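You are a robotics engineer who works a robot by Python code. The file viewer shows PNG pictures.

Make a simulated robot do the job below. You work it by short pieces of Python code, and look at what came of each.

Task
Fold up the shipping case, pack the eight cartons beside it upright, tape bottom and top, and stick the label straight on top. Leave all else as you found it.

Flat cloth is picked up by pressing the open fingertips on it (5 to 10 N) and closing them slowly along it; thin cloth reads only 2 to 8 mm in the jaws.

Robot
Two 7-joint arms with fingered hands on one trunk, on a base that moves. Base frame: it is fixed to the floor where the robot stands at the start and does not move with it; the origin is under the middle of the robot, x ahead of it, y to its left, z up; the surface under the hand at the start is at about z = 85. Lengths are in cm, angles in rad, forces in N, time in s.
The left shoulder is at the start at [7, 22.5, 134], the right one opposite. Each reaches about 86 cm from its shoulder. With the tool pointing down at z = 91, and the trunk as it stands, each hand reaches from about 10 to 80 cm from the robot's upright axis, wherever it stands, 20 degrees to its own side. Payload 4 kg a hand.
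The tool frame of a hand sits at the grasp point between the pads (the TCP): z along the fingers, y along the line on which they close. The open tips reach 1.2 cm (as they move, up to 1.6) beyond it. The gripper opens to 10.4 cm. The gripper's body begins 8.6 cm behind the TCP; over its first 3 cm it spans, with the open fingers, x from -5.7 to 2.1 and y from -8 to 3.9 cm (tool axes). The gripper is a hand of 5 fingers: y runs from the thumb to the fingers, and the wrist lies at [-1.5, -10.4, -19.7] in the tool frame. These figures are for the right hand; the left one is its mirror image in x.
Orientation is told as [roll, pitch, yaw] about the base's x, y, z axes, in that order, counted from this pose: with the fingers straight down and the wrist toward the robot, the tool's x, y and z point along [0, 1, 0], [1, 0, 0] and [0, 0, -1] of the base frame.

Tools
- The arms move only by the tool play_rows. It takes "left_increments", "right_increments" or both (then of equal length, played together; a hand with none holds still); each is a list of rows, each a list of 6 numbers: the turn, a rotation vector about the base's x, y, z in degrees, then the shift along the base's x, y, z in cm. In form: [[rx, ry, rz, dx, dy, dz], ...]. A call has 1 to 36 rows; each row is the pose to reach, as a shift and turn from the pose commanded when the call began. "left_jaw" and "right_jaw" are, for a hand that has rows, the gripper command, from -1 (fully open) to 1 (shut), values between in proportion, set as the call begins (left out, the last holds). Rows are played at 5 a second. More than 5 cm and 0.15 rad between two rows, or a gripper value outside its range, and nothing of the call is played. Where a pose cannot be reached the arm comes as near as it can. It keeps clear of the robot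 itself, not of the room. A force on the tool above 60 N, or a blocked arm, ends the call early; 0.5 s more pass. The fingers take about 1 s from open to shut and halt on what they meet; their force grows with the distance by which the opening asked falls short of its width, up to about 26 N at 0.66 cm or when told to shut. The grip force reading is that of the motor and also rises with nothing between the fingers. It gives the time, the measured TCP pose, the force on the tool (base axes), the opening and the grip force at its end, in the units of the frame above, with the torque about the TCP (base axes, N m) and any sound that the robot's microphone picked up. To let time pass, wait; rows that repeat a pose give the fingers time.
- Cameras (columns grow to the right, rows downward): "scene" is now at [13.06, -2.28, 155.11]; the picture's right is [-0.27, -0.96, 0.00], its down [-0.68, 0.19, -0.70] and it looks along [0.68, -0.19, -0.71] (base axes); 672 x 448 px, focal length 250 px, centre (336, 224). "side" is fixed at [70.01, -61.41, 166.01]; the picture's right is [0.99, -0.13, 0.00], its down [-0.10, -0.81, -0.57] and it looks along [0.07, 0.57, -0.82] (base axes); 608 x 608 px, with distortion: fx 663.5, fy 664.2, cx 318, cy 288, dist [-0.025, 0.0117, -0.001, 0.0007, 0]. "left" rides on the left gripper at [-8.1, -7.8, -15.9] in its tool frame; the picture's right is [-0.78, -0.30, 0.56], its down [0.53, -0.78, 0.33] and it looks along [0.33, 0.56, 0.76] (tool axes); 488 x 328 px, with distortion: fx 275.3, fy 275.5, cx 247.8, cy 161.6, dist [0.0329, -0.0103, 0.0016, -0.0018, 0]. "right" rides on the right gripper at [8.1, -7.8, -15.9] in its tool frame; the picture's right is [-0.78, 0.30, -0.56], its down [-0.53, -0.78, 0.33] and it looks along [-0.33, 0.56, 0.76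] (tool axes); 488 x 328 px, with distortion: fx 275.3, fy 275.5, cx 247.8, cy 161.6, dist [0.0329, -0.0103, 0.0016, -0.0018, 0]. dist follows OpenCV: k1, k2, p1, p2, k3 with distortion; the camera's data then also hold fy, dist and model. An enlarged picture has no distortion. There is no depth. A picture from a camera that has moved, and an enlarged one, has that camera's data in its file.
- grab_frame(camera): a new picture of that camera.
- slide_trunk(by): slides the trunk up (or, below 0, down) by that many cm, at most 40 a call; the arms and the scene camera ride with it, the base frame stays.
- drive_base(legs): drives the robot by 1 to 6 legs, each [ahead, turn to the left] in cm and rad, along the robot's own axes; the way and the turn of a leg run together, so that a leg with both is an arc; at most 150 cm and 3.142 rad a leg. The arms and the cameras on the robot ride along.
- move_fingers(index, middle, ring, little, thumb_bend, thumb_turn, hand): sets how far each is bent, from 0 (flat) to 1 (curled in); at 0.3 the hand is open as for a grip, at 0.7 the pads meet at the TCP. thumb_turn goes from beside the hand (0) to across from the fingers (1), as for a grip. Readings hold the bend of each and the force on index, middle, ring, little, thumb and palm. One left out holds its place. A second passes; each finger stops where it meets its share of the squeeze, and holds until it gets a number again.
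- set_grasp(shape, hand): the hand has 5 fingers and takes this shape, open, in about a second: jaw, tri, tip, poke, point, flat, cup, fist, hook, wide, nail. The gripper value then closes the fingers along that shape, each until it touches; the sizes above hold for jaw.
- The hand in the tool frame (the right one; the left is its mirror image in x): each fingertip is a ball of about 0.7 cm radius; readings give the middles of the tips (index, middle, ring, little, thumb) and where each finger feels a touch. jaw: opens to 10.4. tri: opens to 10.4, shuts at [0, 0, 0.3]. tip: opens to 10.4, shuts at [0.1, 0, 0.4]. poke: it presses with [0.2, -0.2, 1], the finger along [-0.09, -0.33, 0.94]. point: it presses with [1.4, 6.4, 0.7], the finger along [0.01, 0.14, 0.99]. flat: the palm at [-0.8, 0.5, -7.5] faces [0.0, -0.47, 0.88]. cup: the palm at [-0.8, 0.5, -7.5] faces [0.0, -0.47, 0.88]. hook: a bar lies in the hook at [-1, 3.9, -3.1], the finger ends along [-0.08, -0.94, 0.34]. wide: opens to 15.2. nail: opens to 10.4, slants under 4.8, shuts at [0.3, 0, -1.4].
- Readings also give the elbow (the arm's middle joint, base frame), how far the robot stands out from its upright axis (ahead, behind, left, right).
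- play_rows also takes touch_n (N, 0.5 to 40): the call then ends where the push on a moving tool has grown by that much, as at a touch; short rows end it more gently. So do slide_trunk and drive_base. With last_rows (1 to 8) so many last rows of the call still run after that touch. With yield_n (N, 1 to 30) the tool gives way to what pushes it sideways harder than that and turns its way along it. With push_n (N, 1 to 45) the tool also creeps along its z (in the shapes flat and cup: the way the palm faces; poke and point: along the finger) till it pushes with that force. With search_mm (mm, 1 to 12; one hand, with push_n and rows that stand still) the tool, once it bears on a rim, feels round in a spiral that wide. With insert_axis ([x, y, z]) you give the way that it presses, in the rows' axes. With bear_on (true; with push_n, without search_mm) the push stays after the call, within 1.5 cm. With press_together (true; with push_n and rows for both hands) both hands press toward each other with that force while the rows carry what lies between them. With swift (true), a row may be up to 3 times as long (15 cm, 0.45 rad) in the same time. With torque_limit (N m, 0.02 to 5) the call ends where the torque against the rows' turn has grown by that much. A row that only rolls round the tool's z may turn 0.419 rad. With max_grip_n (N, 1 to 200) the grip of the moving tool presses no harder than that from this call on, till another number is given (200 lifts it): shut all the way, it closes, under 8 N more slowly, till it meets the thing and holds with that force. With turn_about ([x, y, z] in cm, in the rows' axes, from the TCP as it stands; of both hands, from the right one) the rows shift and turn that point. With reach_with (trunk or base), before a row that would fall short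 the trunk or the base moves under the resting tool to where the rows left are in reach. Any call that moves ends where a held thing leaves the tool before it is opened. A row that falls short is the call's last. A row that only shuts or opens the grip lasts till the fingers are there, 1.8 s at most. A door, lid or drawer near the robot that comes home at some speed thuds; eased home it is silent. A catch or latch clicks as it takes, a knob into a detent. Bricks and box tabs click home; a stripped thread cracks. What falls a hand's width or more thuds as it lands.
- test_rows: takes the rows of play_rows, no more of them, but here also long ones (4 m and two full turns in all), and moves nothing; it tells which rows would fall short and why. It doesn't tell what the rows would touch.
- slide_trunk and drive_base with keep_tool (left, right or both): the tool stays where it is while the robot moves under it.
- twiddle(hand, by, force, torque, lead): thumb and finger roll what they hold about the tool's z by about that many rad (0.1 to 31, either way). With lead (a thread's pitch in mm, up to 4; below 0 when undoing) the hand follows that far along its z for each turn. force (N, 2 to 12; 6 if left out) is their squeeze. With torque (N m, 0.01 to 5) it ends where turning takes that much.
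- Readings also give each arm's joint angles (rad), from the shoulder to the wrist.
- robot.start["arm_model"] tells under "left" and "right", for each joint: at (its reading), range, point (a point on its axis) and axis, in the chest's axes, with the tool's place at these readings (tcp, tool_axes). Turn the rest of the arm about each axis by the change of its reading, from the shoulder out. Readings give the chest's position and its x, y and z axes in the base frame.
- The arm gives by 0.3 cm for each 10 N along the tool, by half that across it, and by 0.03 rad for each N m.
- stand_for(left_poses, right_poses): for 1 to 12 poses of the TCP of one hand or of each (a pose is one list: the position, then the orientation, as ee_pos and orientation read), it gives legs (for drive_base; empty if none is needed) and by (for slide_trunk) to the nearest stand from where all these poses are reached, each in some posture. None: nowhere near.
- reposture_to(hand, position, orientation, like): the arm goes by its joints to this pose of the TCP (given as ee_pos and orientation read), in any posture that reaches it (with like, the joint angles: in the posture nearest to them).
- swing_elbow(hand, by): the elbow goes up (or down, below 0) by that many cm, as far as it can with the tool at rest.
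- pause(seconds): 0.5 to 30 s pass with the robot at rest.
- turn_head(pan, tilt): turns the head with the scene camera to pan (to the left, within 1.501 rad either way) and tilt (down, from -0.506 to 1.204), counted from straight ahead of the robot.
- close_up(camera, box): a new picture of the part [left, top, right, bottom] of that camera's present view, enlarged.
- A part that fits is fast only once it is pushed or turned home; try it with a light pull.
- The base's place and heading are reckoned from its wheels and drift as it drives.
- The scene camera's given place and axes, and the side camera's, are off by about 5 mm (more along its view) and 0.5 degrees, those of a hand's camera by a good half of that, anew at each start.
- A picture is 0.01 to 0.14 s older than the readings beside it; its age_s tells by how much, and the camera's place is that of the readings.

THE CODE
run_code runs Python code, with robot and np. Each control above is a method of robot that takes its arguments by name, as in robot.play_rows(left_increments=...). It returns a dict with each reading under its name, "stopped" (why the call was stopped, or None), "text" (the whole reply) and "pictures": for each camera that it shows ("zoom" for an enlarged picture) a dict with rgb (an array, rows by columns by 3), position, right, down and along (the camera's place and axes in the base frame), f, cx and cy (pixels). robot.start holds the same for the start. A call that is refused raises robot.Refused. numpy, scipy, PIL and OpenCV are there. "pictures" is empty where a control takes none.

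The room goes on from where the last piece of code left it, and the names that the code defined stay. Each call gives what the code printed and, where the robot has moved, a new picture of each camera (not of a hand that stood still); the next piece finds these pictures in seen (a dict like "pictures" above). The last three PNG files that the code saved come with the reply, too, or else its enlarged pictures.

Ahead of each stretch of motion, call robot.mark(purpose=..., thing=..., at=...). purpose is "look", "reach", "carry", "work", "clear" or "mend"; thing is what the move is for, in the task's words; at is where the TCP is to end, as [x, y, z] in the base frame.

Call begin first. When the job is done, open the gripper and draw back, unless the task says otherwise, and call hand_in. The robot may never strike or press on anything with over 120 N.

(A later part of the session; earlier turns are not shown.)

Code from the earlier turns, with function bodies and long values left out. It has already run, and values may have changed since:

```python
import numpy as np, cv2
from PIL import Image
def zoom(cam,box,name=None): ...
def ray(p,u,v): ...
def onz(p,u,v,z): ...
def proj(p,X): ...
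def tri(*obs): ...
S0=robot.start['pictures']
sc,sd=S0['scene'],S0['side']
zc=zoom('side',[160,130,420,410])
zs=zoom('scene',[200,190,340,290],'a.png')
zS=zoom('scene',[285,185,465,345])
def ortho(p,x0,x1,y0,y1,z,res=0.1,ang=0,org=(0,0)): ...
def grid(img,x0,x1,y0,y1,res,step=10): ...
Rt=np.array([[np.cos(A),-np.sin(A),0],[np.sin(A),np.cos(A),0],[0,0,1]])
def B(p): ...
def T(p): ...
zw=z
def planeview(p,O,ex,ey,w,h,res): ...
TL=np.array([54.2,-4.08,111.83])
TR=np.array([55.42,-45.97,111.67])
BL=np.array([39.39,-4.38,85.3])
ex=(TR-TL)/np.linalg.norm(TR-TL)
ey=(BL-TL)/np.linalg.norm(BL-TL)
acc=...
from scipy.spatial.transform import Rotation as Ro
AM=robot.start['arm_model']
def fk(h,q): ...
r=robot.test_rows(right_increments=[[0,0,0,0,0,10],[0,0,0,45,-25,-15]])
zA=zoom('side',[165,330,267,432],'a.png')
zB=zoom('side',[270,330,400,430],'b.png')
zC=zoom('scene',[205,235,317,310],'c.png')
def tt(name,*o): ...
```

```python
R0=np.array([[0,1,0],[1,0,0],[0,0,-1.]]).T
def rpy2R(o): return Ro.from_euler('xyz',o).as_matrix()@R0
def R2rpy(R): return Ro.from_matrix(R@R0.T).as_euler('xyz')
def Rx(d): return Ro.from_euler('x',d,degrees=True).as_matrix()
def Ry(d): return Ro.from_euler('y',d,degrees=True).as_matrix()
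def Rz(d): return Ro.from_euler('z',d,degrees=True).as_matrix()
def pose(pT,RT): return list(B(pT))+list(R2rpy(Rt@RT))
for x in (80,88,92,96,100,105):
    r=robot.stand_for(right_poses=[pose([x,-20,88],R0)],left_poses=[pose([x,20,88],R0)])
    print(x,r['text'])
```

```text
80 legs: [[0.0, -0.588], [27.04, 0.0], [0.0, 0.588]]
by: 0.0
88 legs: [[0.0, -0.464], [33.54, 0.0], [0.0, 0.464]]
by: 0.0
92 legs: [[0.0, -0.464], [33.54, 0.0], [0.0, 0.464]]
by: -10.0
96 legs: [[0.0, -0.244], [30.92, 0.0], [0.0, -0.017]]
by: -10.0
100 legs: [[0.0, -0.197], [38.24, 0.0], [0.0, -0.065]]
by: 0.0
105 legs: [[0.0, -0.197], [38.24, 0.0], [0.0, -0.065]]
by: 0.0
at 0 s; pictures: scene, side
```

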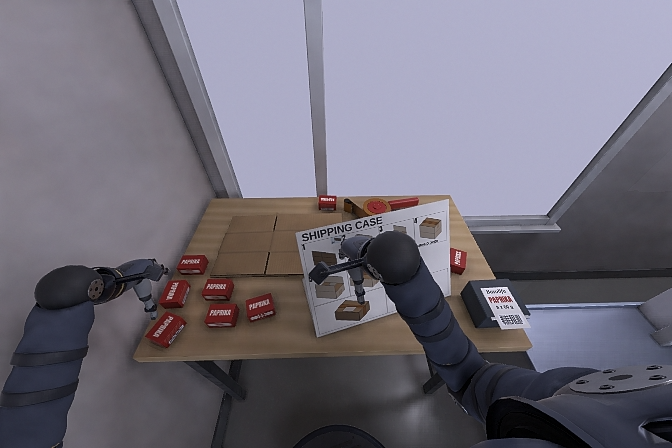

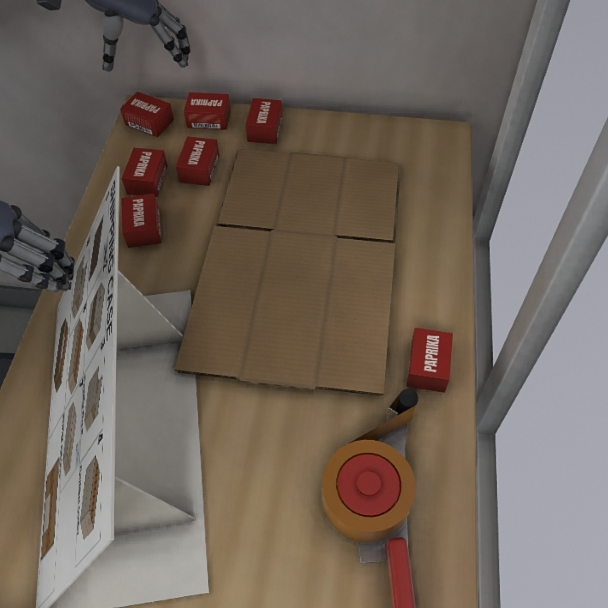

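```python
from scipy.spatial.transform import Slerp
from scipy.interpolate import PchipInterpolator
from scipy.optimize import least_squares
ST=dict(robot.start); CMD={}
def meas(h): return T(ST[h+'_ee_pos']), Rt.T@rpy2R(ST[h+'_orientation'])
def sync(*hs):
    for h in hs or ('left','right'): CMD[h]=meas(h)
sync()
def upd(r):
    for k,v in r.items():
        if k not in('pictures',): ST[k]=v
    return r
def tips(h):
    p,R=meas(h); return np.array(ST[h+'_fingertips'])@R.T+p
def show(*hs):
    for h in hs or ('left','right'):
        p,R=meas(h)
        print(h,'p',p,'rpy',np.degrees(R2rpy(R)).round(0),'F',T(ST[h+'_contact_force']).round(1),'Tq',T(ST[h+'_torque']),'w',ST[h+'_width'],'ff',ST[h+'_finger forces'],'elb',T(ST[h+'_elbow']).round(0),'q',np.array(ST[h+'_joint angles']))
def chest():
    return T(ST['chest position']), Rt.T@np.array(ST['chest axes']).T
def chestat(x,y,hd,z): return np.array([x,y,z]),Rz(hd)
def ikstep(h,q,p,R,C,n=25):
    q=np.array(q,float); rg=np.array(AM[h]['range'])
    pc=C[1].T@(p-C[0]); Rc=C[1].T@R
    for _ in range(n):
        pp,RR,P,Ax=fk(h,q)
        e=np.r_[(pc-pp)/30,Ro.from_matrix(Rc@RR.T).as_rotvec()]
        if np.linalg.norm(e)<1e-3: break
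        J=np.r_[np.cross(Ax,pp-P).T/30,Ax.T]
        dq=J.T@np.linalg.solve(J@J.T+1e-3*np.eye(6),e)
        dq*=min(1,0.3/np.abs(dq).max())
        q=np.clip(q+dq,rg[:,0]+.02,rg[:,1]-.02)
    return q,np.linalg.norm(e[:3])*30,np.linalg.norm(e[3:])
SG=[T(TL),T(TR),T([40.6,-46.3,85.3]),T(BL)]
def segd(p,a,b):
    t=np.clip(((p-a)@(b-a))/((b-a)@(b-a)),0,1); return np.linalg.norm(p-a-t[:,None]*(b-a),axis=1)
def polyd(p,V):
    V=[np.array(v,float) for v in V]; n=np.cross(V[1]-V[0],V[2]-V[1]); n/=np.linalg.norm(n)
    d=np.min([segd(p,V[i],V[(i+1)%len(V)]) for i in range(len(V))],0)
    ins=np.all([((p-V[i])@np.cross(n,V[(i+1)%len(V)]-V[i]))>=0 for i in range(len(V))],0)
    return np.where(ins,np.abs((p-V[0])@n),d)
GUS=[[T([50.5,y,105]),T([58.8,y,85.2]),T([39.8,y,85.2])] for y in (-11.5,-38.5)]
def handsph(h,tp=None):
    m=np.array([1 if h=='right' else -1,1,1.])
    tp=np.array(ST[h+'_fingertips'] if tp is None else tp)*m
    S=[((8.1,-7.8,-15.9),2.6),((3.5,-8.5,-17),1.2),((-1.5,-7.1,-15.3),3.3),((-1.5,-4.5,-12),3.2),((0,-1.5,-10),2.2),((-3.5,-1.5,-10),2.2),((0,1.8,-8.3),2),((-3.8,1.8,-8.5),2),((0.5,-4.8,-7),1.7)]
    S+=[(t,0.75) for t in tp]
    return np.array([np.array(s[0])*m for s in S]),np.array([s[1] for s in S])
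def armsph(h,q,C,tp=None):
    pp,RR,P,Ax=fk(h,q)
    pts=[P[1]+(P[3]-P[1])*t for t in np.linspace(0,1,8)]+[P[3]+(P[5]-P[3])*t for t in np.linspace(0.1,1,10)]
    rad=[5.5]*8+list(np.linspace(5,3.8,10))
    hs,hr=handsph(h,tp)
    pts=np.r_[np.array(pts),hs@RR.T+pp]; rad=np.r_[rad,hr]
    return pts@C[1].T+C[0],rad
def clear(h,q,C,tp=None):
    P,r=armsph(h,q,C,tp)
    ds=np.min([polyd(P,SG)]+[polyd(P,g) for g in GUS],0)-r; dw=54-P[:,1]-r
    return dict(sign=(round(ds.min(),1),int(ds.argmin())),wall=(round(dw.min(),1),int(dw.argmin())),elb=P[7].round(0))
def at(h,pt,R,tool): return np.array(pt,float)-R@np.array(tool,float),R
def dense(start,wps,n=40):
    K=[start]+list(wps); P=np.array([k[0] for k in K]); Rs=Ro.from_matrix([k[1] for k in K])
    return P,Rs
def plan(L=None,Rr=None,step=3.5,ang=7.0,smooth=True,ease=True,start=None):
    W={h:w for h,w in (('left',L),('right',Rr)) if w}
    n=max(len(w) for w in W.values()); D={}
    for h,w in W.items():
        w=list(w)+[w[-1]]*(n-len(w)); D[h]=dense((start or CMD)[h],w)
    seg=np.max([np.maximum(np.linalg.norm(np.diff(P,axis=0),axis=1)/step,np.degrees((Rs[1:]*Rs[:-1].inv()).magnitude())/ang) for P,Rs in D.values()],0)+1e-3
    s=np.r_[0,np.cumsum(seg)]
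    N=max(1,int(np.ceil(s[-1]))+(1 if ease and s[-1]>2 else 0))
    while True:
        u=np.arange(1,N+1)/N
        if ease and N>3:
            v=np.ones(N); v[0]=v[-1]=0.5; u=np.cumsum(v)/v.sum()
        t=np.minimum(u*s[-1],s[-1]); out={}; ok=True
        for h,(P,Rs) in D.items():
            pp=PchipInterpolator(s,P)(t) if smooth and len(s)>2 else np.stack([np.interp(t,s,P[:,i]) for i in range(3)],1)
            rr=Slerp(s,Rs)(t); out[h]=list(zip(pp,rr.as_matrix()))
            if np.linalg.norm(np.diff(np.r_[P[:1],pp],axis=0),axis=1).max()>4.9: ok=False
        if ok: return out
        N+=1
def rows(h,poses,base=None):
    p0,R0_=base or CMD[h]
    return [list(map(float,np.r_[np.degrees(B(Ro.from_matrix(R@R0_.T).as_rotvec())),B(p-p0)])) for p,R in poses]
def check(pl,C=None,q0=None,tp=None,every=3):
    C=C or chest(); res={}
    for h,ps in pl.items():
        q=np.array((q0 or {}).get(h,ST[h+'_joint angles']))
        for i,(p,R) in enumerate(ps):
            q,e1,e2=ikstep(h,q,p,R,C)
            if i%every==0 or i==len(ps)-1: print(h[0],i,p.round(0),'err',round(e1,1),round(e2,2),clear(h,q,C,(tp or {}).get(h)),q.round(1))
        res[h]=q
    return res
def test(pl):
    kw={h+'_increments':rows(h,ps[:36]) for h,ps in pl.items()}
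    t=robot.test_rows(**kw)['text']; print('TEST:',' | '.join(l for l in t.split('\n') if 'fingertips' not in l))
def play(pl,hold=0,quiet=False,**kw):
    pl={h:list(ps)+[ps[-1]]*hold for h,ps in pl.items()}
    n=len(next(iter(pl.values())))
    for i in range(0,n,36):
        a={h+'_increments':rows(h,ps[i:i+36]) for h,ps in pl.items()}
        r=upd(robot.play_rows(**a,**kw))
        for h,ps in pl.items(): CMD[h]=ps[i:i+36][-1]
        if r['stopped'] or any(k in kw for k in('push_n','yield_n')):
            sync(*pl.keys())
        if r['stopped']:
            print('STOPPED:',r['stopped']); break
    extra=[l for l in r['text'].split('\n') if not l.startswith(('left_','right_','time','trunk travel','robot x','stands out','chest','head pan','at '))]
    if extra: print(extra)
    if not quiet: show(*pl.keys())
    return r
def go(L=None,Rr=None,step=3.5,ang=7.0,smooth=True,ease=True,**kw): return play(plan(L,Rr,step,ang,smooth,ease),**kw)
def mark(purpose,thing,pT): robot.mark(purpose=purpose,thing=thing,at=[float(v) for v in B(pT)])
# planned stand
C1=chestat(17.5,3,8,144.1)
def carry(h,C0,C1):
    p,R=CMD[h]; M=C1[1]@C0[1].T; return M@(p-C0[0])+C1[0],M@R
st={h:carry(h,chest(),C1) for h in CMD}
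print(st['left'][0],st['right'][0])
RS=Rz(-90)@Ry(33)@R0
RL=Ry(-10)@R0
print(RS.round(2))
pl=plan([at('left',(74,43,97),RL,(-1.4,6.4,0)),at('left',(74,42,86),RL,(-1.4,6.4,0))],[at('right',(73,-6,104),RS,(-1.1,5.9,.4)),at('right',(73,-5.5,86),RS,(-1.1,5.9,.4))],start=st)
_=check(pl,C1,every=2)
```

```text
[ 67.    40.58 110.37] [ 60.94  -5.22 117.31]
[[ 1.    0.   -0.  ]
 [ 0.   -0.84  0.54]
 [ 0.   -0.54 -0.84]]
l 0 [ 67.  41. 110.] err 0.0 0.0 {'sign': (np.float64(25.0), 18), 'wall': (np.float64(4.9), 7), 'elb': array([ 28.,  44., 117.])} [ 0.3  0.5 -0.1  1.9  0.4 -1.4  0.2]
l 2 [ 67.  42. 110.] err 0.0 0.0 {'sign': (np.float64(25.4), 18), 'wall': (np.float64(4.5), 7), 'elb': array([ 27.,  44., 117.])} [ 0.2  0.5 -0.1  1.9  0.5 -1.4  0.2]
l 4 [ 67.  43. 108.] err 0.0 0.0 {'sign': (np.float64(25.4), 18), 'wall': (np.float64(4.4), 7), 'elb': array([ 27.,  44., 117.])} [ 0.2  0.5 -0.1  1.8  0.5 -1.3  0.2]
l 6 [ 67.  43. 106.] err 0.0 0.0 {'sign': (np.float64(25.3), 18), 'wall': (np.float64(4.5), 7), 'elb': array([ 26.,  44., 117.])} [ 0.2  0.5 -0.1  1.8  0.5 -1.2  0.1]
l 8 [ 68.  44. 104.] err 0.0 0.0 {'sign': (np.float64(25.0), 18), 'wall': (np.float64(4.3), 25), 'elb': array([ 25.,  44., 116.])} [ 0.1  0.5 -0.1  1.8  0.5 -1.1  0.1]
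l 10 [ 68.  44. 102.] err 0.0 0.0 {'sign': (np.float64(24.8), 18), 'wall': (np.float64(4.0), 25), 'elb': array([ 24.,  43., 116.])} [ 0.1  0.5 -0.1  1.7  0.5 -1.   0. ]
l 12 [68. 44. 99.] err 0.0 0.0 {'sign': (np.float64(24.7), 18), 'wall': (np.float64(3.8), 25), 'elb': array([ 23.,  43., 116.])} [ 0.1  0.5 -0.1  1.6  0.6 -0.9 -0. ]
l 14 [68. 44. 96.] err 0.0 0.0 {'sign': (np.float64(24.8), 18), 'wall': (np.float64(3.8), 25), 'elb': array([ 23.,  43., 115.])} [ 0.1  0.5 -0.1  1.5  0.6 -0.8 -0.1]
l 16 [68. 44. 93.] err 0.0 0.0 {'sign': (np.float64(25.0), 18), 'wall': (np.float64(3.9), 25), 'elb': array([ 24.,  42., 115.])} [ 0.1  0.5 -0.1  1.4  0.6 -0.7 -0.2]
l 18 [68. 44. 88.] err 0.0 0.0 {'sign': (np.float64(25.6), 18), 'wall': (np.float64(4.4), 25), 'elb': array([ 24.,  41., 115.])} [ 0.1  0.4 -0.2  1.3  0.6 -0.5 -0.2]
l 20 [68. 43. 85.] err 0.0 0.0 {'sign': (np.float64(26.1), 18), 'wall': (np.float64(4.8), 25), 'elb': array([ 26.,  40., 114.])} [ 0.1  0.4 -0.2  1.1  0.7 -0.4 -0.3]
r 0 [ 62.  -5. 117.] err 0.0 0.0 {'sign': (np.float64(5.0), 31), 'wall': (np.float64(49.3), 18), 'elb': array([ 39., -23., 113.])} [ 0.3  0.2 -0.4  2.4  0.  -2.   0.5]
r 2 [ 65.  -4. 117.] err 1.0 0.05 {'sign': (np.float64(5.4), 31), 'wall': (np.float64(47.9), 18), 'elb': array([ 40., -18., 113.])} [ 0.3  0.1 -0.4  2.2 -0.1 -2.   0.6]
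r 4 [ 67.  -4. 116.] err 0.6 0.03 {'sign': (np.float64(6.9), 31), 'wall': (np.float64(47.4), 18), 'elb': array([ 39., -11., 114.])} [ 0.3 -0.2 -0.2  2.1 -0.4 -2.   0.6]
r 6 [ 69.  -3. 115.] err 0.0 0.0 {'sign': (np.float64(8.7), 31), 'wall': (np.float64(47.6), 18), 'elb': array([ 40.,  -7., 116.])} [ 0.4 -0.3 -0.1  2.  -0.5 -2.   0.7]
r 8 [ 71.  -2. 114.] err 0.0 0.0 {'sign': (np.float64(9.0), 10), 'wall': (np.float64(48.5), 18), 'elb': array([ 41.,  -5., 117.])} [ 0.4 -0.3 -0.   1.8 -0.6 -2.   0.8]
r 10 [ 73.  -2. 112.] err 0.0 0.0 {'sign': (np.float64(8.3), 10), 'wall': (np.float64(50.0), 18), 'elb': array([ 42.,  -4., 118.])} [ 0.5 -0.4  0.1  1.7 -0.6 -2.   1. ]
r 12 [ 74.  -2. 110.] err 0.0 0.0 {'sign': (np.float64(7.6), 10), 'wall': (np.float64(49.8), 31), 'elb': array([ 43.,  -4., 119.])} [ 0.5 -0.4  0.1  1.6 -0.6 -2.   1.3]
r 14 [ 74.  -1. 108.] err 0.0 0.0 {'sign': (np.float64(6.8), 10), 'wall': (np.float64(49.5), 31), 'elb': array([ 43.,  -4., 119.])} [ 0.6 -0.4  0.2  1.5 -0.5 -2.   1.5]
r 16 [ 74.  -1. 104.] err 0.0 0.0 {'sign': (np.float64(5.2), 11), 'wall': (np.float64(49.2), 31), 'elb': array([ 43.,  -4., 118.])} [ 0.5 -0.4  0.2  1.4 -0.5 -1.9  1.6]
r 18 [74. -1. 96.] err 0.0 0.0 {'sign': (np.float64(1.4), 12), 'wall': (np.float64(49.0), 31), 'elb': array([ 42.,  -5., 117.])} [ 0.5 -0.3  0.2  1.3 -0.5 -1.7  1.6]
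r 20 [74. -1. 90.] err 0.0 0.0 {'sign': (np.float64(-1.9), 12), 'wall': (np.float64(48.9), 31), 'elb': array([ 42.,  -7., 117.])} [ 0.5 -0.3  0.2  1.  -0.5 -1.5  1.7]
at 0 s; pictures: none, as the robot has not moved
```

```python
def clear(h,q,C,tp=None):
    P,r=armsph(h,q,C,tp)
    ds=np.min([polyd(P,SG)]+[polyd(P,g) for g in GUS],0)-r; dw=54-P[:,1]-r
    return 'sign %.1f(%d) wall %.1f(%d) elb %s'%(ds.min(),ds.argmin(),dw.min(),dw.argmin(),P[7].round(0))
def swiv(h,q):
    pp,RR,P,Ax=fk(h,q); a=P[5]-P[1]; a/=np.linalg.norm(a)
    d=np.array([0,0,-1.]); d-=a*(a@d); d/=np.linalg.norm(d)
    o=np.cross(a,d)*(1 if h=='left' else -1)
    e=P[3]-P[1]; return np.degrees(np.arctan2(e@o,e@d))
def iksw(h,p,R,sw,C,q0=None):
    rg=np.array(AM[h]['range']); pc=C[1].T@(p-C[0]); Rc=C[1].T@R
    def f(q):
        pp,RR,P,Ax=fk(h,q)
        return np.r_[(pc-pp)/20,Ro.from_matrix(Rc@RR.T).as_rotvec(),0.3*np.radians((swiv(h,q)-sw+180)%360-180)]
    q0=np.clip(np.array(ST[h+'_joint angles'] if q0 is None else q0),rg[:,0]+.03,rg[:,1]-.03)
    s=least_squares(f,q0,bounds=(rg[:,0]+.02,rg[:,1]-.02),max_nfev=60,xtol=1e-4,ftol=1e-4)
    return s.x,np.linalg.norm(s.fun[:6])
def scan(h,ps,C=None,q0=None,sws=(0,20,40,60,80,100,120),tp=None):
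    C=C or chest(); q=q0
    for sw in sws:
        q,e=iksw(h,*ps,sw,C,q); print('  sw',sw,round(swiv(h,q)),'e%.2f'%e,clear(h,q,C,tp),q.round(1))
print(swiv('left',ST['left_joint angles']),swiv('right',ST['right_joint angles']))
for C in (chestat(17.5,3,8,144.1),chestat(17.5,8,0,144.1),chestat(19,3,12,144.1)):
    print(C[0]); scan('right',at('right',(73,-5.5,86),RS,(-1.1,5.9,.4)),C)
    scan('right',at('right',(73,10,102),RS,(-1.1,5.9,.4)),C,sws=(40,80))
```

```text
32.34090582588198 17.89332566880244
[ 17.5   3.  144.1]
  sw 0 0 e0.00 sign -2.5(12) wall 48.9(31) elb [ 43. -13. 116.] [ 0.5 -0.1 -0.2  1.  -0.1 -1.5  1.9]
  sw 20 20 e0.00 sign -2.1(12) wall 48.9(31) elb [ 45. -17. 116.] [ 0.5  0.1 -0.5  1.   0.2 -1.5  2.1]
  sw 40 40 e0.00 sign -1.0(12) wall 48.9(31) elb [ 48. -21. 118.] [ 0.6  0.2 -0.8  1.   0.5 -1.5  2.2]
  sw 60 60 e0.00 sign 0.8(12) wall 48.9(31) elb [ 51. -23. 121.] [ 0.8  0.3 -1.1  1.   0.8 -1.3  2.4]
  sw 80 80 e0.00 sign 3.1(12) wall 48.9(31) elb [ 54. -24. 125.] [ 0.9  0.3 -1.5  1.   1.1 -1.2  2.5]
  sw 100 100 e0.00 sign 5.5(13) wall 48.9(31) elb [ 57. -23. 129.] [ 1.1  0.3 -1.9  1.   1.3 -1.   2.6]
  sw 120 120 e0.00 sign 7.3(13) wall 48.9(31) elb [ 59. -20. 133.] [ 1.3  0.2 -2.2  1.   1.6 -0.9  2.6]
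  sw 40 40 e0.00 sign 8.8(8) wall 33.4(31) elb [ 54. -12. 125.] [ 0.9 -0.  -0.9  1.1  0.6 -1.8  2.5]
  sw 80 80 e0.00 sign 14.0(25) wall 33.4(31) elb [ 59. -14. 133.] [ 1.2  0.1 -1.5  1.1  1.2 -1.5  2.7]
[ 17.5   8.  144.1]
  sw 0 0 e0.00 sign -1.8(12) wall 48.9(31) elb [ 43. -10. 117.] [ 0.5 -0.1 -0.2  0.9 -0.1 -1.5  1.8]
  sw 20 20 e0.00 sign -1.5(12) wall 48.9(31) elb [ 44. -14. 118.] [ 0.6  0.  -0.5  0.9  0.2 -1.5  2. ]
  sw 40 40 e0.00 sign -0.6(12) wall 48.9(31) elb [ 46. -17. 119.] [ 0.7  0.1 -0.8  0.9  0.5 -1.4  2.1]
  sw 60 60 e0.00 sign 0.9(12) wall 48.9(31) elb [ 49. -20. 122.] [ 0.8  0.2 -1.2  0.9  0.8 -1.3  2.3]
  sw 80 80 e0.00 sign 2.9(12) wall 48.9(31) elb [ 51. -21. 126.] [ 1.   0.2 -1.5  0.9  1.1 -1.2  2.4]
  sw 100 100 e0.00 sign 4.8(13) wall 48.9(31) elb [ 53. -20. 129.] [ 1.1  0.2 -1.9  0.9  1.4 -1.   2.4]
  sw 120 120 e0.00 sign 6.4(13) wall 48.9(31) elb [ 55. -18. 133.] [ 1.2  0.2 -2.2  0.9  1.7 -0.9  2.4]
  sw 40 40 e0.00 sign 9.3(9) wall 33.4(31) elb [ 51. -10. 125.] [ 0.9 -0.1 -1.   1.   0.6 -1.8  2.4]
  sw 80 80 e0.00 sign 14.0(25) wall 33.4(31) elb [ 56. -13. 133.] [ 1.2  0.  -1.6  1.   1.2 -1.5  2.6]
[ 19.    3.  144.1]
  sw 0 0 e0.00 sign -3.3(12) wall 48.9(31) elb [ 43. -13. 114.] [ 0.4 -0.  -0.1  1.2 -0.1 -1.6  1.9]
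  sw 20 20 e0.00 sign -2.9(12) wall 48.9(31) elb [ 46. -18. 115.] [ 0.4  0.1 -0.4  1.2  0.2 -1.6  2.1]
  sw 40 40 e0.00 sign -1.6(12) wall 48.9(31) elb [ 49. -22. 117.] [ 0.5  0.3 -0.7  1.2  0.5 -1.5  2.3]
  sw 60 60 e0.00 sign 0.6(12) wall 48.9(31) elb [ 53. -25. 121.] [ 0.7  0.4 -1.1  1.2  0.8 -1.4  2.5]
  sw 80 80 e0.00 sign 3.3(12) wall 48.9(31) elb [ 56. -26. 125.] [ 0.9  0.5 -1.5  1.2  1.  -1.2  2.6]
  sw 100 100 e0.00 sign 6.1(13) wall 48.9(31) elb [ 59. -25. 130.] [ 1.1  0.5 -1.8  1.2  1.3 -1.   2.7]
  sw 120 120 e0.00 sign 8.2(14) wall 48.9(31) elb [ 62. -22. 134.] [ 1.3  0.4 -2.2  1.2  1.5 -0.8  2.7]
  sw 40 40 e0.00 sign 6.6(7) wall 33.4(31) elb [ 56. -13. 123.] [ 0.8  0.1 -0.9  1.2  0.6 -1.8  2.6]
  sw 80 80 e0.00 sign 14.0(25) wall 33.4(31) elb [ 62. -16. 133.] [ 1.2  0.2 -1.5  1.2  1.2 -1.5  2.8]
at 0 s; pictures: none, as the robot has not moved
```

```python
mark('reach','shipping case',(61,-5,117))
r=upd(robot.slide_trunk(by=10)); print(r['stopped'])
r=upd(robot.drive_base(legs=[[18.4,float(np.radians(-6))]])); print(r['stopped'])
r=upd(robot.turn_head(pan=0.12,tilt=0.98)); sync(); show()
print(chest(),ST['robot x, y, heading'],ST['stands out'])
```

```text
None
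None
left p [ 67.16  41.42 110.57] rpy [0. 0. 8.] F [ 0.6 -0.8 -0.9] Tq [0.01 0.   0.  ] w 10.36 ff [0.1, 0.0, 0.0, 0.1, 0.0, 0.0] elb [ 29.  44. 116.] q [ 0.27  0.52 -0.1   1.91  0.44 -1.45  0.25]
right p [ 61.37  -4.42 117.16] rpy [0. 0. 8.] F [-0.8  0.1 -0.8] Tq [-0.    0.01 -0.01] w 10.39 ff [0.1, 0.1, 0.0, 0.1, 0.1, 0.1] elb [ 39. -23. 113.] q [ 0.26  0.23 -0.41  2.43  0.04 -1.98  0.48]
(array([ 18.1 ,   3.6 , 143.71]), array([[ 0.99, -0.14, -0.  ],
       [ 0.14,  0.99,  0.  ],
       [ 0.  , -0.  ,  1.  ]])) [18.3, -1.03, -0.099] [61.7, 27.0, 45.9, 35.8]
at 5 s; pictures: scene, right, left, side
```

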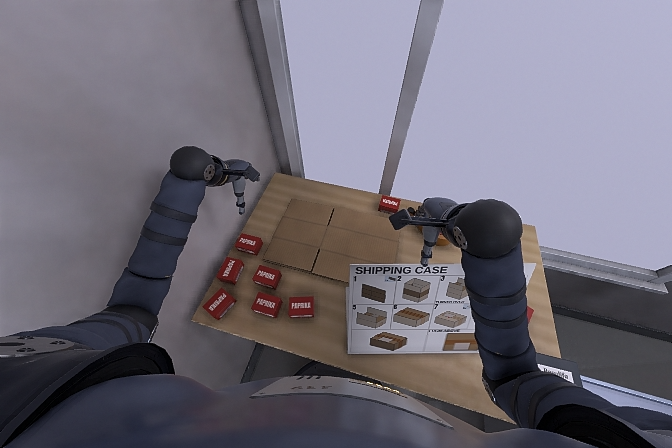

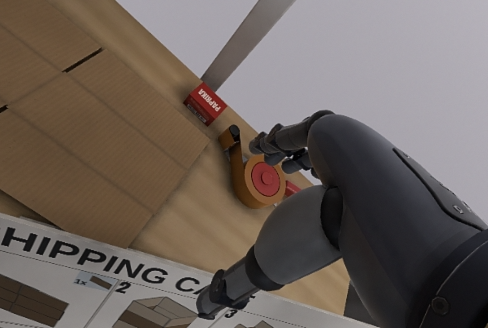

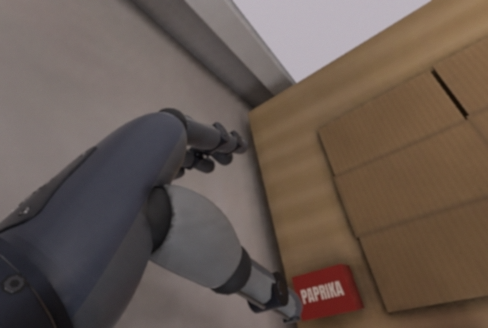

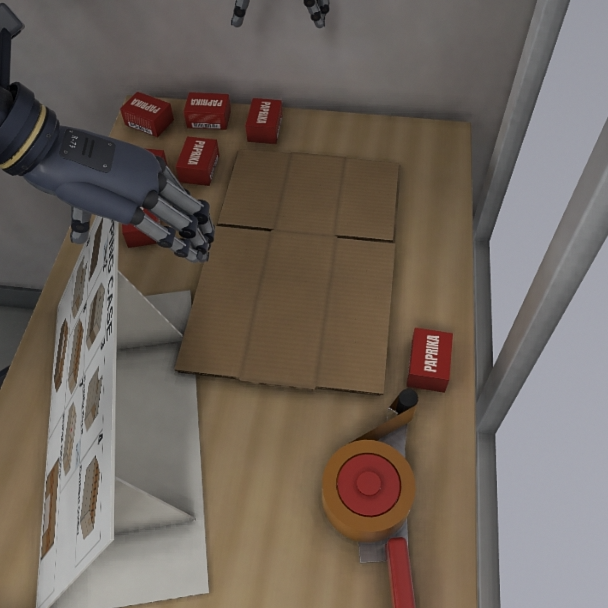

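```python
def overlay(p,pts,name,scale=1,lines=()):
    im=cv2.resize(np.ascontiguousarray(p['rgb']),None,fx=scale,fy=scale,interpolation=cv2.INTER_CUBIC)
    f=lambda X:((proj(p,[B(x) for x in X])+0.5)*scale-0.5)
    if len(pts):
        for u,v in f(pts):
            if abs(u)<5000 and abs(v)<5000: cv2.drawMarker(im,(int(round(u)),int(round(v))),(0,255,0),cv2.MARKER_CROSS,9,1)
    for ln in lines:
        cv2.polylines(im,[np.round(f(ln)).astype(np.int32)],False,(0,255,255),1)
    Image.fromarray(im).save(name)
LM=[(86.79,-3.68,87),(59.34,39.67,86.38),(86.81,39.35,86.75),(59.3,22.63,86.82),(86.64,22.33,86.95),(68.06,22.35,86.93),(77.93,22.06,87.14),(99.26,52.39,85.57),(58.8,-3.4,87),T(TL),T([78.88,-37.34,91.43])]
zl=zoom('left',[240,0,488,328]); overlay(zl,LM,'a.png',1.5)
zr=zoom('right',[0,20,330,260]); overlay(zr,LM,'b.png',1.5)
zs4=zoom('scene',[180,160,450,360]); overlay(zs4,LM,'c.png',1.5)
for h in ('left','right'): print(h,tips(h), proj(sd,[B(t) for t in tips(h)]))
```

```text
left [[ 72.98  41.67 110.26]
 [ 72.88  43.34 110.2 ]
 [ 72.67  45.12 110.56]
 [ 72.11  46.46 112.47]
 [ 61.27  40.58 110.38]] [[318.73  23.5 ]
 [319.39  17.04]
 [319.4    7.61]
 [316.6  -10.06]
 [236.4   21.71]]
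right [[ 67.02  -2.95 116.89]
 [ 67.4   -4.72 116.67]
 [ 67.66  -6.29 117.2 ]
 [ 67.65  -7.88 119.03]
 [ 55.48  -5.32 116.98]] [[203.62 228.82]
 [203.8  244.93]
 [202.19 254.73]
 [195.29 256.11]
 [ 80.09 236.47]]
at 5 s; pictures: a.png, b.png, c.png
```

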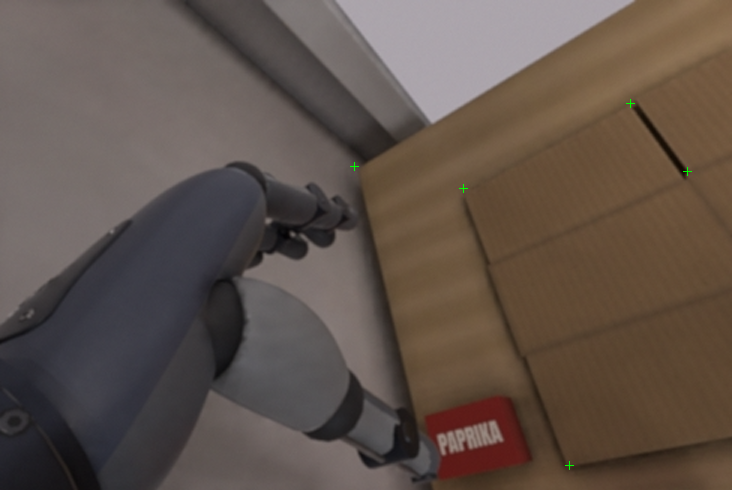

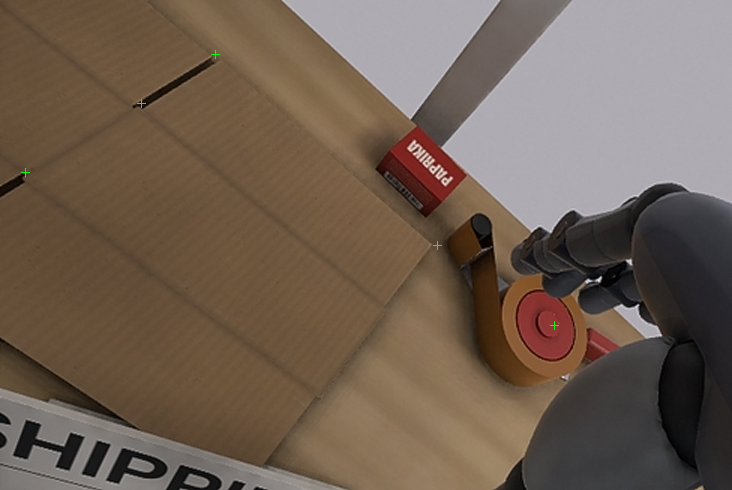

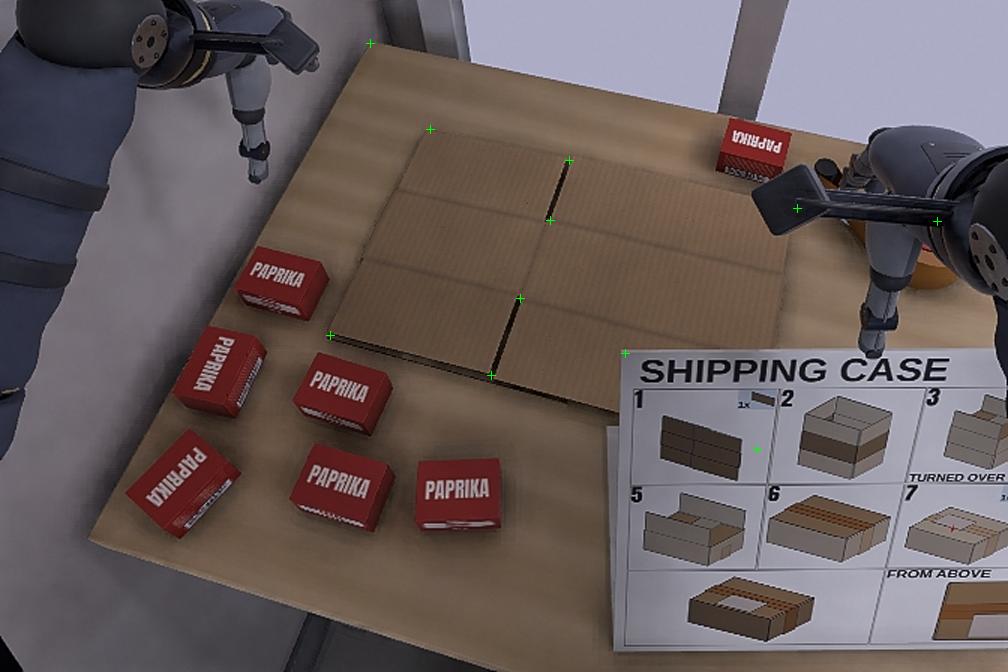

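```python
MID=(-1.1,5.9,.4)
def jcheck(h,q1,n=8,q0=None):
    q0=np.array(ST[h+'_joint angles'] if q0 is None else q0); C=chest()
    for t in np.linspace(0,1,n+1):
        q=q0+(q1-q0)*t; pp,RR,_,_=fk(h,q); P,r=armsph(h,q,C)
        print('  %.2f'%t,(C[1]@pp+C[0]).round(0),'minz %.1f'%(P[:,2]-r).min(),'maxx %.1f'%(P[:,0]+r).max(),clear(h,q,C))
def repos(h,ps,q):
    r=upd(robot.reposture_to(hand=h,position=[float(v) for v in B(ps[0])],orientation=[float(v) for v in R2rpy(Rt@ps[1])],like=[float(v) for v in q]))
    if r['stopped']: print('STOPPED',r['stopped']); sync(h)
    else: CMD[h]=ps
    show(h); print('swivel',round(swiv(h,ST[h+'_joint angles']))); return r
pre=at('right',(73,-5.8,97),RS,MID)
q1,e=iksw('right',*pre,88,chest(),[0.9,0.3,-1.5,1.2,1.1,-1.3,2.5]); print(q1,e)
jcheck('right',q1)
_=check(plan(None,[at('right',(73,-5.8,86),RS,MID)],start={'right':pre}),q0={'right':q1},every=2)
```

```text
[ 1.17  0.52 -1.61  1.42  1.22 -1.35  2.67] 4.007457153912719e-09
  0.00 [ 61.  -4. 117.] minz 107.4 maxx 68.5 sign 4.8(31) wall 48.9(18) elb [ 39. -23. 113.]
  0.12 [ 62.   1. 116.] minz 108.9 maxx 69.4 sign 3.7(31) wall 45.0(18) elb [ 42. -23. 114.]
  0.25 [ 62.   6. 114.] minz 110.7 maxx 69.2 sign 2.8(31) wall 41.7(18) elb [ 45. -24. 116.]
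  0.38 [ 62.   9. 112.] minz 108.8 maxx 68.6 sign 2.2(31) wall 39.3(18) elb [ 48. -24. 118.]
  0.50 [ 62.  10. 109.] minz 105.2 maxx 68.9 sign 3.1(31) wall 38.2(18) elb [ 51. -25. 121.]
  0.62 [ 64.  10. 106.] minz 101.8 maxx 70.2 sign 5.7(31) wall 38.9(18) elb [ 53. -26. 123.]
  0.75 [ 66.   7. 104.] minz 99.0 maxx 75.1 sign 7.4(23) wall 41.8(18) elb [ 55. -27. 126.]
  0.88 [ 70.   4. 102.] minz 97.0 maxx 80.3 sign 8.7(23) wall 44.8(31) elb [ 56. -27. 129.]
  1.00 [ 74.  -1. 101.] minz 96.2 maxx 84.8 sign 10.5(23) wall 49.2(31) elb [ 57. -28. 132.]
r 0 [74. -1. 99.] err 0.0 0.0 sign 10.7(23) wall 49.2(31) elb [ 57. -28. 131.] [ 1.2  0.5 -1.6  1.4  1.2 -1.3  2.7]
r 2 [74. -1. 94.] err 0.0 0.0 sign 7.0(13) wall 49.2(31) elb [ 57. -26. 129.] [ 1.1  0.4 -1.6  1.2  1.2 -1.2  2.6]
r 4 [74. -1. 90.] err 0.0 0.0 sign 4.2(12) wall 49.2(31) elb [ 56. -24. 127.] [ 1.   0.4 -1.7  1.1  1.2 -1.1  2.6]
at 5 s; pictures: none, as the robot has not moved
```

```python
mark('reach','shipping case',pre[0])
r=upd(robot.swing_elbow(hand='right',by=26)); print(r['stopped']); show('right'); print(swiv('right',ST['right_joint angles']))
r=upd(robot.set_grasp(shape='point',hand='left')); print(ST['left_fingertips'],ST['left_bend'])
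IDXL=np.array(ST['left_fingertips'][0])
RL=Ry(-8)@R0
pl=plan([at('left',(73.5,41.8,101),RL,IDXL),at('left',(73.5,42.0,92),RL,IDXL)],[((71,0,115),Rz(-45)@Ry(10)@R0),pre])
_=check(pl); test(pl)
```

```text
None
right p [ 61.39  -4.4  117.16] rpy [0. 0. 8.] F [ 0.4  0.7 -0.3] Tq [ 0.02 -0.01 -0.01] w 10.39 ff [0.0, 0.0, 0.0, 0.0, 0.0, 0.1] elb [ 54. -39. 139.] q [ 1.35  0.88 -1.64  2.43  0.65 -1.53  1.59]
88.06262801160113
[[-1.39, 6.65, -0.17], [0.83, -0.75, -5.46], [2.59, -1.05, -5.93], [3.79, -1.04, -6.2], [-1.95, 3.49, -2.79]] [0.25, 0.98, 0.97, 0.97, 0.99, 0.59]
l 0 [ 67.  42. 110.] err 0.0 0.0 sign 25.4(18) wall 4.3(7) elb [ 28.  44. 117.] [ 0.2  0.5 -0.1  1.9  0.4 -1.4  0.2]
l 3 [ 67.  42. 106.] err 0.0 0.0 sign 24.2(18) wall 4.5(7) elb [ 25.  44. 116.] [ 0.1  0.5 -0.1  1.8  0.5 -1.2  0.1]
l 6 [ 67.  43. 102.] err 0.0 0.0 sign 23.7(18) wall 4.8(7) elb [ 23.  44. 116.] [ 0.1  0.5 -0.1  1.7  0.5 -1.   0. ]
l 9 [67. 43. 98.] err 0.0 0.0 sign 23.6(18) wall 4.9(25) elb [ 23.  43. 115.] [ 0.1  0.5 -0.1  1.6  0.5 -0.9 -0. ]
l 12 [67. 43. 94.] err 0.0 0.0 sign 23.9(18) wall 4.8(25) elb [ 23.  42. 115.] [ 0.1  0.5 -0.1  1.5  0.5 -0.8 -0.1]
l 15 [67. 43. 91.] err 0.0 0.0 sign 24.5(18) wall 4.8(25) elb [ 23.  42. 115.] [ 0.1  0.5 -0.1  1.4  0.6 -0.7 -0.1]
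r 0 [ 62.  -4. 117.] err 0.0 0.0 sign 4.6(31) wall 48.0(18) elb [ 54. -37. 139.] [ 1.3  0.8 -1.6  2.4  0.7 -1.6  1.6]
r 3 [ 67.  -2. 117.] err 0.0 0.0 sign 6.2(31) wall 43.7(18) elb [ 57. -32. 138.] [ 1.3  0.6 -1.5  2.1  0.8 -1.7  1.9]
r 6 [ 70.  -0. 116.] err 0.0 0.0 sign 9.9(31) wall 42.0(18) elb [ 59. -28. 136.] [ 1.3  0.5 -1.5  1.9  0.9 -1.8  2.1]
r 9 [ 72.  -0. 113.] err 0.0 0.0 sign 12.5(30) wall 44.4(18) elb [ 58. -27. 134.] [ 1.2  0.5 -1.4  1.7  1.  -1.8  2.3]
r 12 [ 74.  -0. 107.] err 0.0 0.0 sign 10.8(25) wall 48.3(31) elb [ 57. -27. 131.] [ 1.1  0.5 -1.3  1.5  1.  -1.7  2.4]
r 15 [ 74.  -1. 101.] err 0.0 0.0 sign 9.1(11) wall 49.2(31) elb [ 55. -28. 127.] [ 0.9  0.5 -1.3  1.4  1.  -1.5  2.6]
TEST: every row is in reach
at 9 s; pictures: scene, left, side
```

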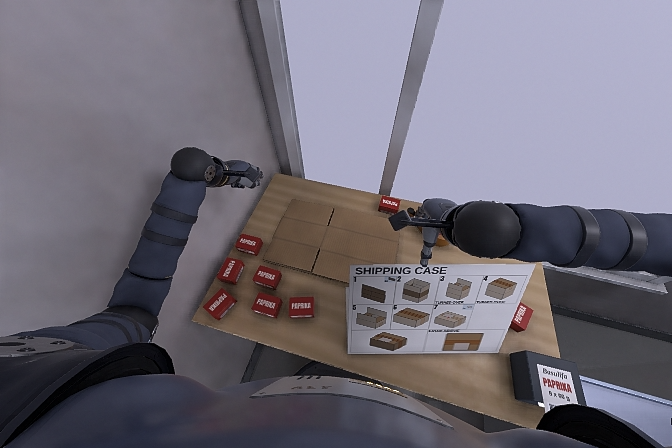

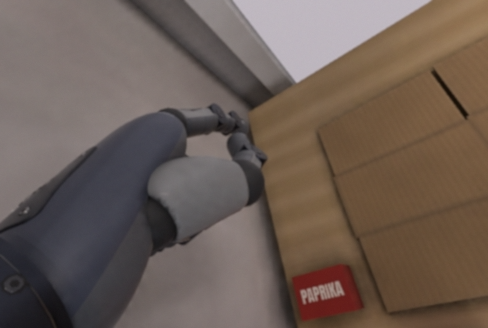

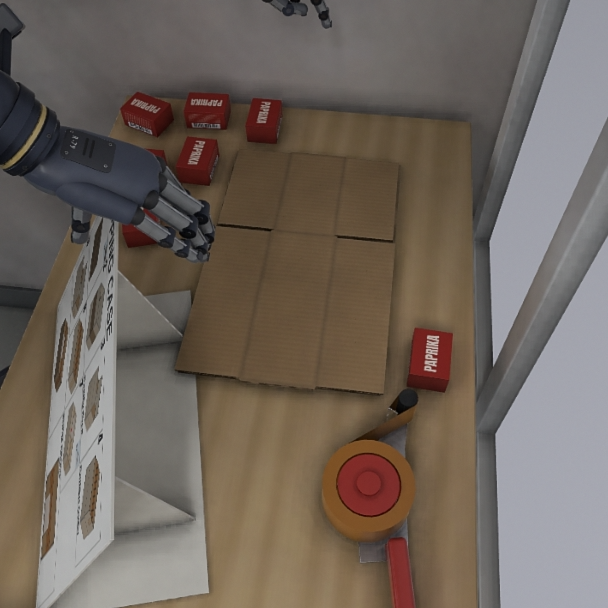

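```python
RL=R0.copy()
pl=plan([at('left',(74,41.8,101),RL,IDXL),at('left',(74,42.0,92),RL,IDXL)],[((71,0,115),Rz(-45)@Ry(10)@R0),pre])
r=play(pl)
for h in('left','right'): print(h,swiv(h,ST[h+'_joint angles']),clear(h,ST[h+'_joint angles'],chest()))
print(tips('left'),tips('right'),chest()[0])
```

```text
["left joints allow a turn about the tool's z of: [1.571, -2.618]", "right joints allow a turn about the tool's z of: [0.873, -6.283]"]
left p [67.35 43.22 91.76] rpy [0. 0. 0.] F [1.2 0.3 0.1] Tq [-0.02  0.01 -0.03] w 0.0 ff [0.0, 0.1, 0.0, 0.0, 0.0, 0.1] elb [ 26.  42. 115.] q [ 0.16  0.46 -0.17  1.42  0.52 -0.87 -0.07]
right p [ 74.01  -1.18 100.55] rpy [  0.  33. -90.] F [-1.1 -0.2  0.1] Tq [-0.02  0.04  0.  ] w 10.39 ff [0.0, 0.0, 0.0, 0.1, 0.1, 0.0] elb [ 55. -28. 127.] q [ 0.97  0.5  -1.31  1.42  1.03 -1.51  2.59]
left 36.66754587281454 sign 24.4(18) wall 5.0(25) elb [ 26.  42. 115.]
right 72.40612898138743 sign 9.2(12) wall 49.3(31) elb [ 55. -28. 127.]
[[73.62 41.88 91.69]
 [66.65 44.24 97.6 ]
 [66.42 45.74 98.12]
 [66.28 46.88 98.49]
 [70.41 41.45 94.4 ]] [[ 74.67  -5.91  97.18]
 [ 72.87  -5.89  96.93]
 [ 71.27  -6.21  97.35]
 [ 69.7   -7.    99.01]
 [ 73.96   3.93 103.63]] [ 17.99   3.55 143.85]
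at 13 s; pictures: scene, right, left, side
```

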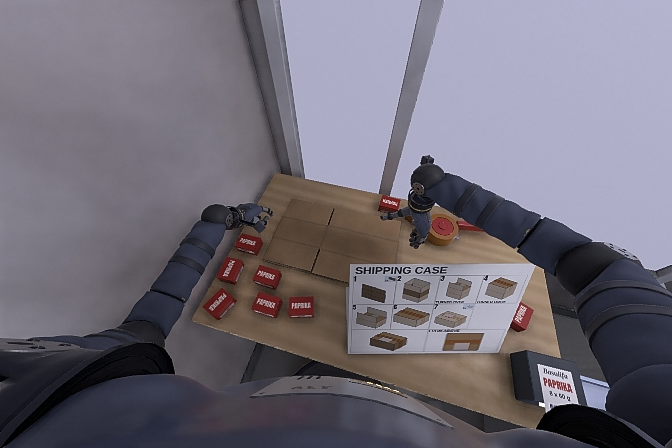

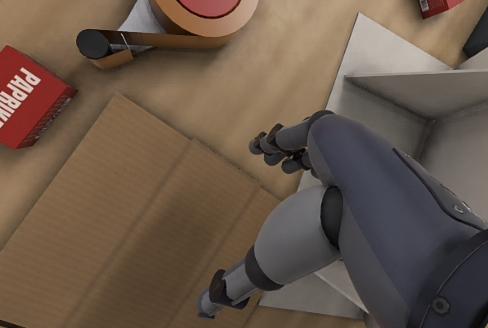

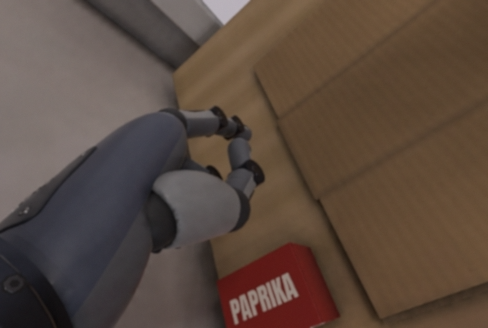

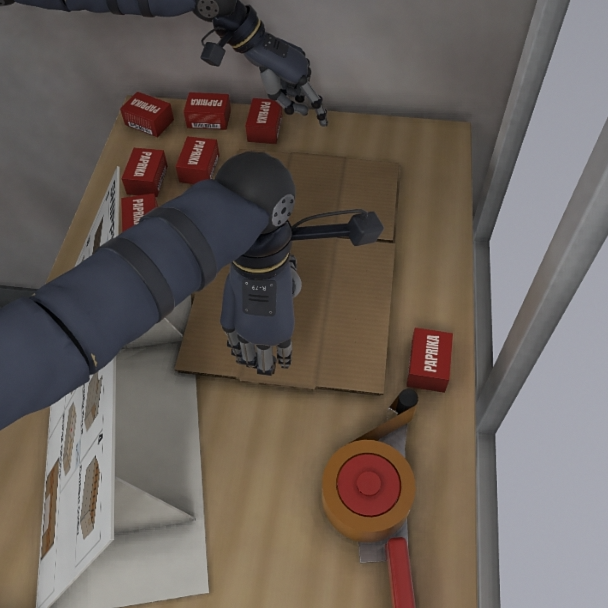

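```python
zg2=zoom('right',[60,0,200,94],'a.png')
zg3=zoom('side',[345,375,447,477],'b.png')
pr=seen['right']; pf=seen['left']
print('right fold',T(onz(pr,192,138,86.7)),T(onz(pr,261,188,86.7)),T(onz(pr,117,92,86.7)))
print('left fold',T(onz(pf,279,118,85.9)),T(onz(pf,316,200,85.9)))
zr_=zr
print(tt('corner',(pr,117,92),(zr,288,163)))
print(tt('roller',(zg2,115,152),(zg3,383,135)))
_=check(plan(None,[at('right',(73.3,-5.8,85.8),RS,MID)]),every=2)
zg4=zoom('scene',[370,190,490,260],'c.png')
```

```text
right fold [78.09 -3.53 86.7 ] [67.63 -3.12 86.7 ] [86.77 -3.21 86.7 ]
left fold [77.52 39.74 85.9 ] [68.04 40.17 85.9 ]
corner [86.78 -3.27 86.56] [0.07, 0.07]
[86.78 -3.27 86.56]
roller [89.83 -5.48 90.47] [0.06, 0.06]
[89.83 -5.48 90.47]
r 0 [74. -1. 99.] err 0.0 0.0 sign 8.4(12) wall 49.2(31) elb [ 55. -28. 127.] [ 1.   0.5 -1.3  1.4  1.  -1.5  2.6]
r 2 [74. -1. 94.] err 0.0 0.0 sign 4.7(12) wall 49.2(31) elb [ 54. -26. 125.] [ 0.9  0.4 -1.3  1.2  1.  -1.4  2.5]
r 4 [74. -1. 89.] err 0.0 0.0 sign 2.1(12) wall 49.2(31) elb [ 53. -24. 124.] [ 0.9  0.4 -1.4  1.1  1.  -1.3  2.5]
at 13 s; pictures: a.png, b.png, c.png
```

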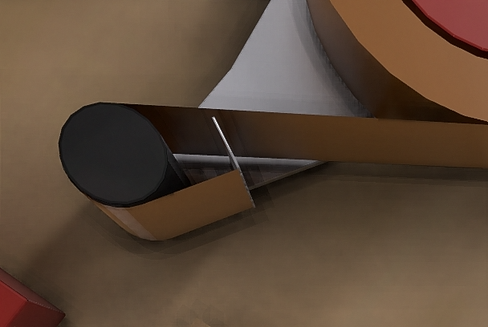

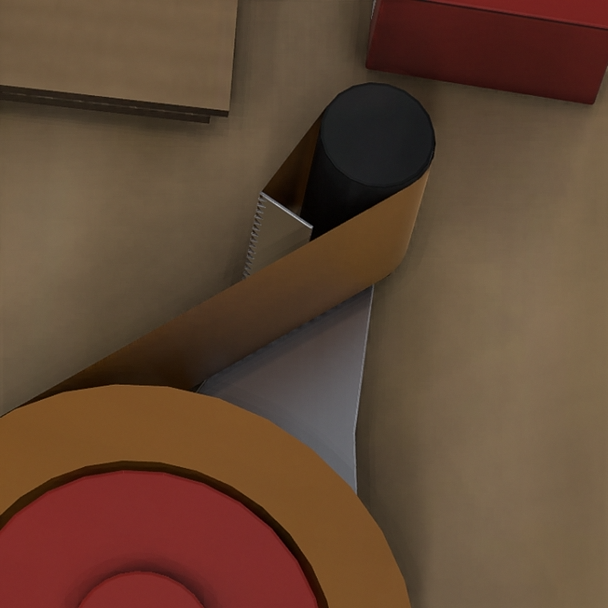

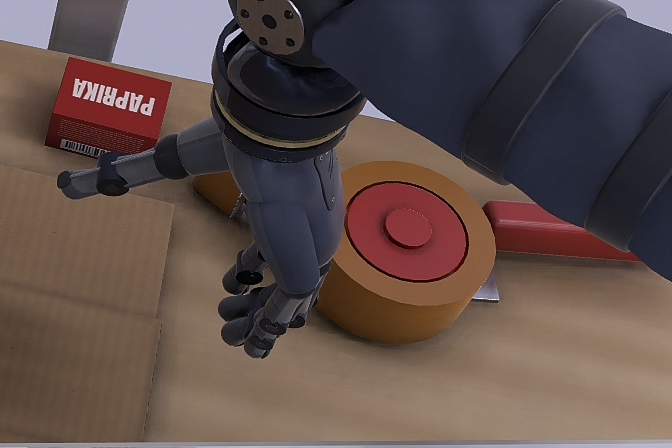

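```python
MID=np.array(ST['right_fingertips'][1]); IDXL=np.array(ST['left_fingertips'][0])
mark('reach','shipping case',at('right',(73.5,-5.2,86),RS,MID)[0])
r=go([at('left',(73.7,41.4,86.8),RL,IDXL)],[at('right',(73.3,-5.4,87.2),RS,MID)],quiet=True)
r=go([at('left',(73.7,41.4,85.2),RL,IDXL)],[at('right',(73.3,-5.2,86.0),RS,MID)],step=0.3,ease=False,touch_n=3)
print(tips('left')[0],tips('right'),clear('right',ST['right_joint angles'],chest()))
print(r['text'])
```

```text
["left joints allow a turn about the tool's z of: [1.222, -2.269]", "right joints allow a turn about the tool's z of: [0.873, -3.142]"]
STOPPED: stopped in row 6 (left hand): the force on the tool changed by as much as was asked; the commanded pose now lies on the row's line, as far along as the tool got
["left joints allow a turn about the tool's z of: [1.222, -2.094]", "right joints allow a turn about the tool's z of: [0.873, -2.967]", "stopped in row 6 (left hand): the force on the tool changed by as much as was asked; the commanded pose now lies on the row's line, as far along as the tool got"]
left p [67.34 42.71 85.63] rpy [ 0. -0.  0.] F [-0.6 -1.   1.3] Tq [-0.04 -0.1  -0.01] w 0.0 ff [1.9, 0.1, 0.0, 0.0, 0.1, 0.0] elb [ 28.  40. 114.] q [ 0.19  0.4  -0.22  1.2   0.53 -0.69 -0.15]
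right p [74.37 -0.58 90.06] rpy [  0.  33. -90.] F [-0.2 -0.3 -0.2] Tq [-0.03  0.   -0.02] w 10.39 ff [0.0, 0.0, 0.1, 0.0, 0.0, 0.0] elb [ 54. -24. 124.] q [ 0.87  0.36 -1.35  1.09  0.95 -1.29  2.48]
[73.61 41.35 85.6 ] [[75.03 -5.3  86.69]
 [73.22 -5.28 86.44]
 [71.63 -5.61 86.86]
 [70.06 -6.4  88.52]
 [74.31  4.53 93.14]] sign 2.6(12) wall 48.6(31) elb [ 54. -24. 124.]
time: 16.0
left_ee_pos: [75.67, 25.15, 85.63]
left_orientation: [0.001, -0.003, -0.244]
left_contact_force: [-0.8, -0.8, 1.3]
left_torque: [-0.06, -0.09, -0.01]
left_width: 0.0
left_grip_force: 0.1
left_shape: point
left_bend: [0.28, 1.0, 1.0, 1.0, 0.99, 0.87]
left_finger forces: [1.9, 0.1, 0.0, 0.0, 0.1, 0.0]
left_fingertips: [[-1.36, 6.27, 0.05], [1.04, -0.71, -5.83], [2.55, -0.93, -6.35], [3.69, -1.07, -6.72], [-1.77, 3.05, -2.65]]
left_touch: [[-1.4, 6.29, 0.59], -, -, -, -]
left_joint angles: [0.19, 0.403, -0.216, 1.201, 0.534, -0.693, -0.15]
left_elbow: [36.65, 32.51, 114.12]
right_ee_pos: [72.02, -18.55, 90.06]
right_orientation: [0.001, 0.575, -1.814]
right_contact_force: [-0.3, -0.2, -0.2]
right_torque: [-0.03, 0.01, -0.02]
right_width: 10.39
right_grip_force: 0.0
right_shape: jaw
right_bend: [0.3, 0.3, 0.3, 0.3, 0.3, 0.97]
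right_finger forces: [0.0, 0.0, 0.1, 0.0, 0.0, 0.0]
right_fingertips: [[0.66, 5.8, 0.26], [-1.15, 5.92, 0.48], [-2.74, 5.96, -0.05], [-4.31, 5.72, -1.88], [-0.05, -5.96, 0.19]]
right_joint angles: [0.866, 0.363, -1.354, 1.089, 0.953, -1.286, 2.482]
right_elbow: [46.19, -36.23, 123.69]
left joints allow a turn about the tool's z of: [1.222, -2.094]
right joints allow a turn about the tool's z of: [0.873, -2.967]
trunk travel left (down, up): [-93.3, 0.7]
robot x, y, heading: [18.3, -1.03, -0.099]
stands out: [61.6, 27.0, 41.8, 39.9]
chest position: [18.26, -0.78, 143.77]
chest axes: [[0.995, -0.1002, 0.0002], [0.1002, 0.995, 0.0002], [-0.0003, -0.0001, 1.0]]
head pan, tilt: [0.122, 0.981]
stopped in row 6 (left hand): the force on the tool changed by as much as was asked; the commanded pose now lies on the row's line, as far along as the tool got
at 16 s; pictures: scene, right, left, side
```

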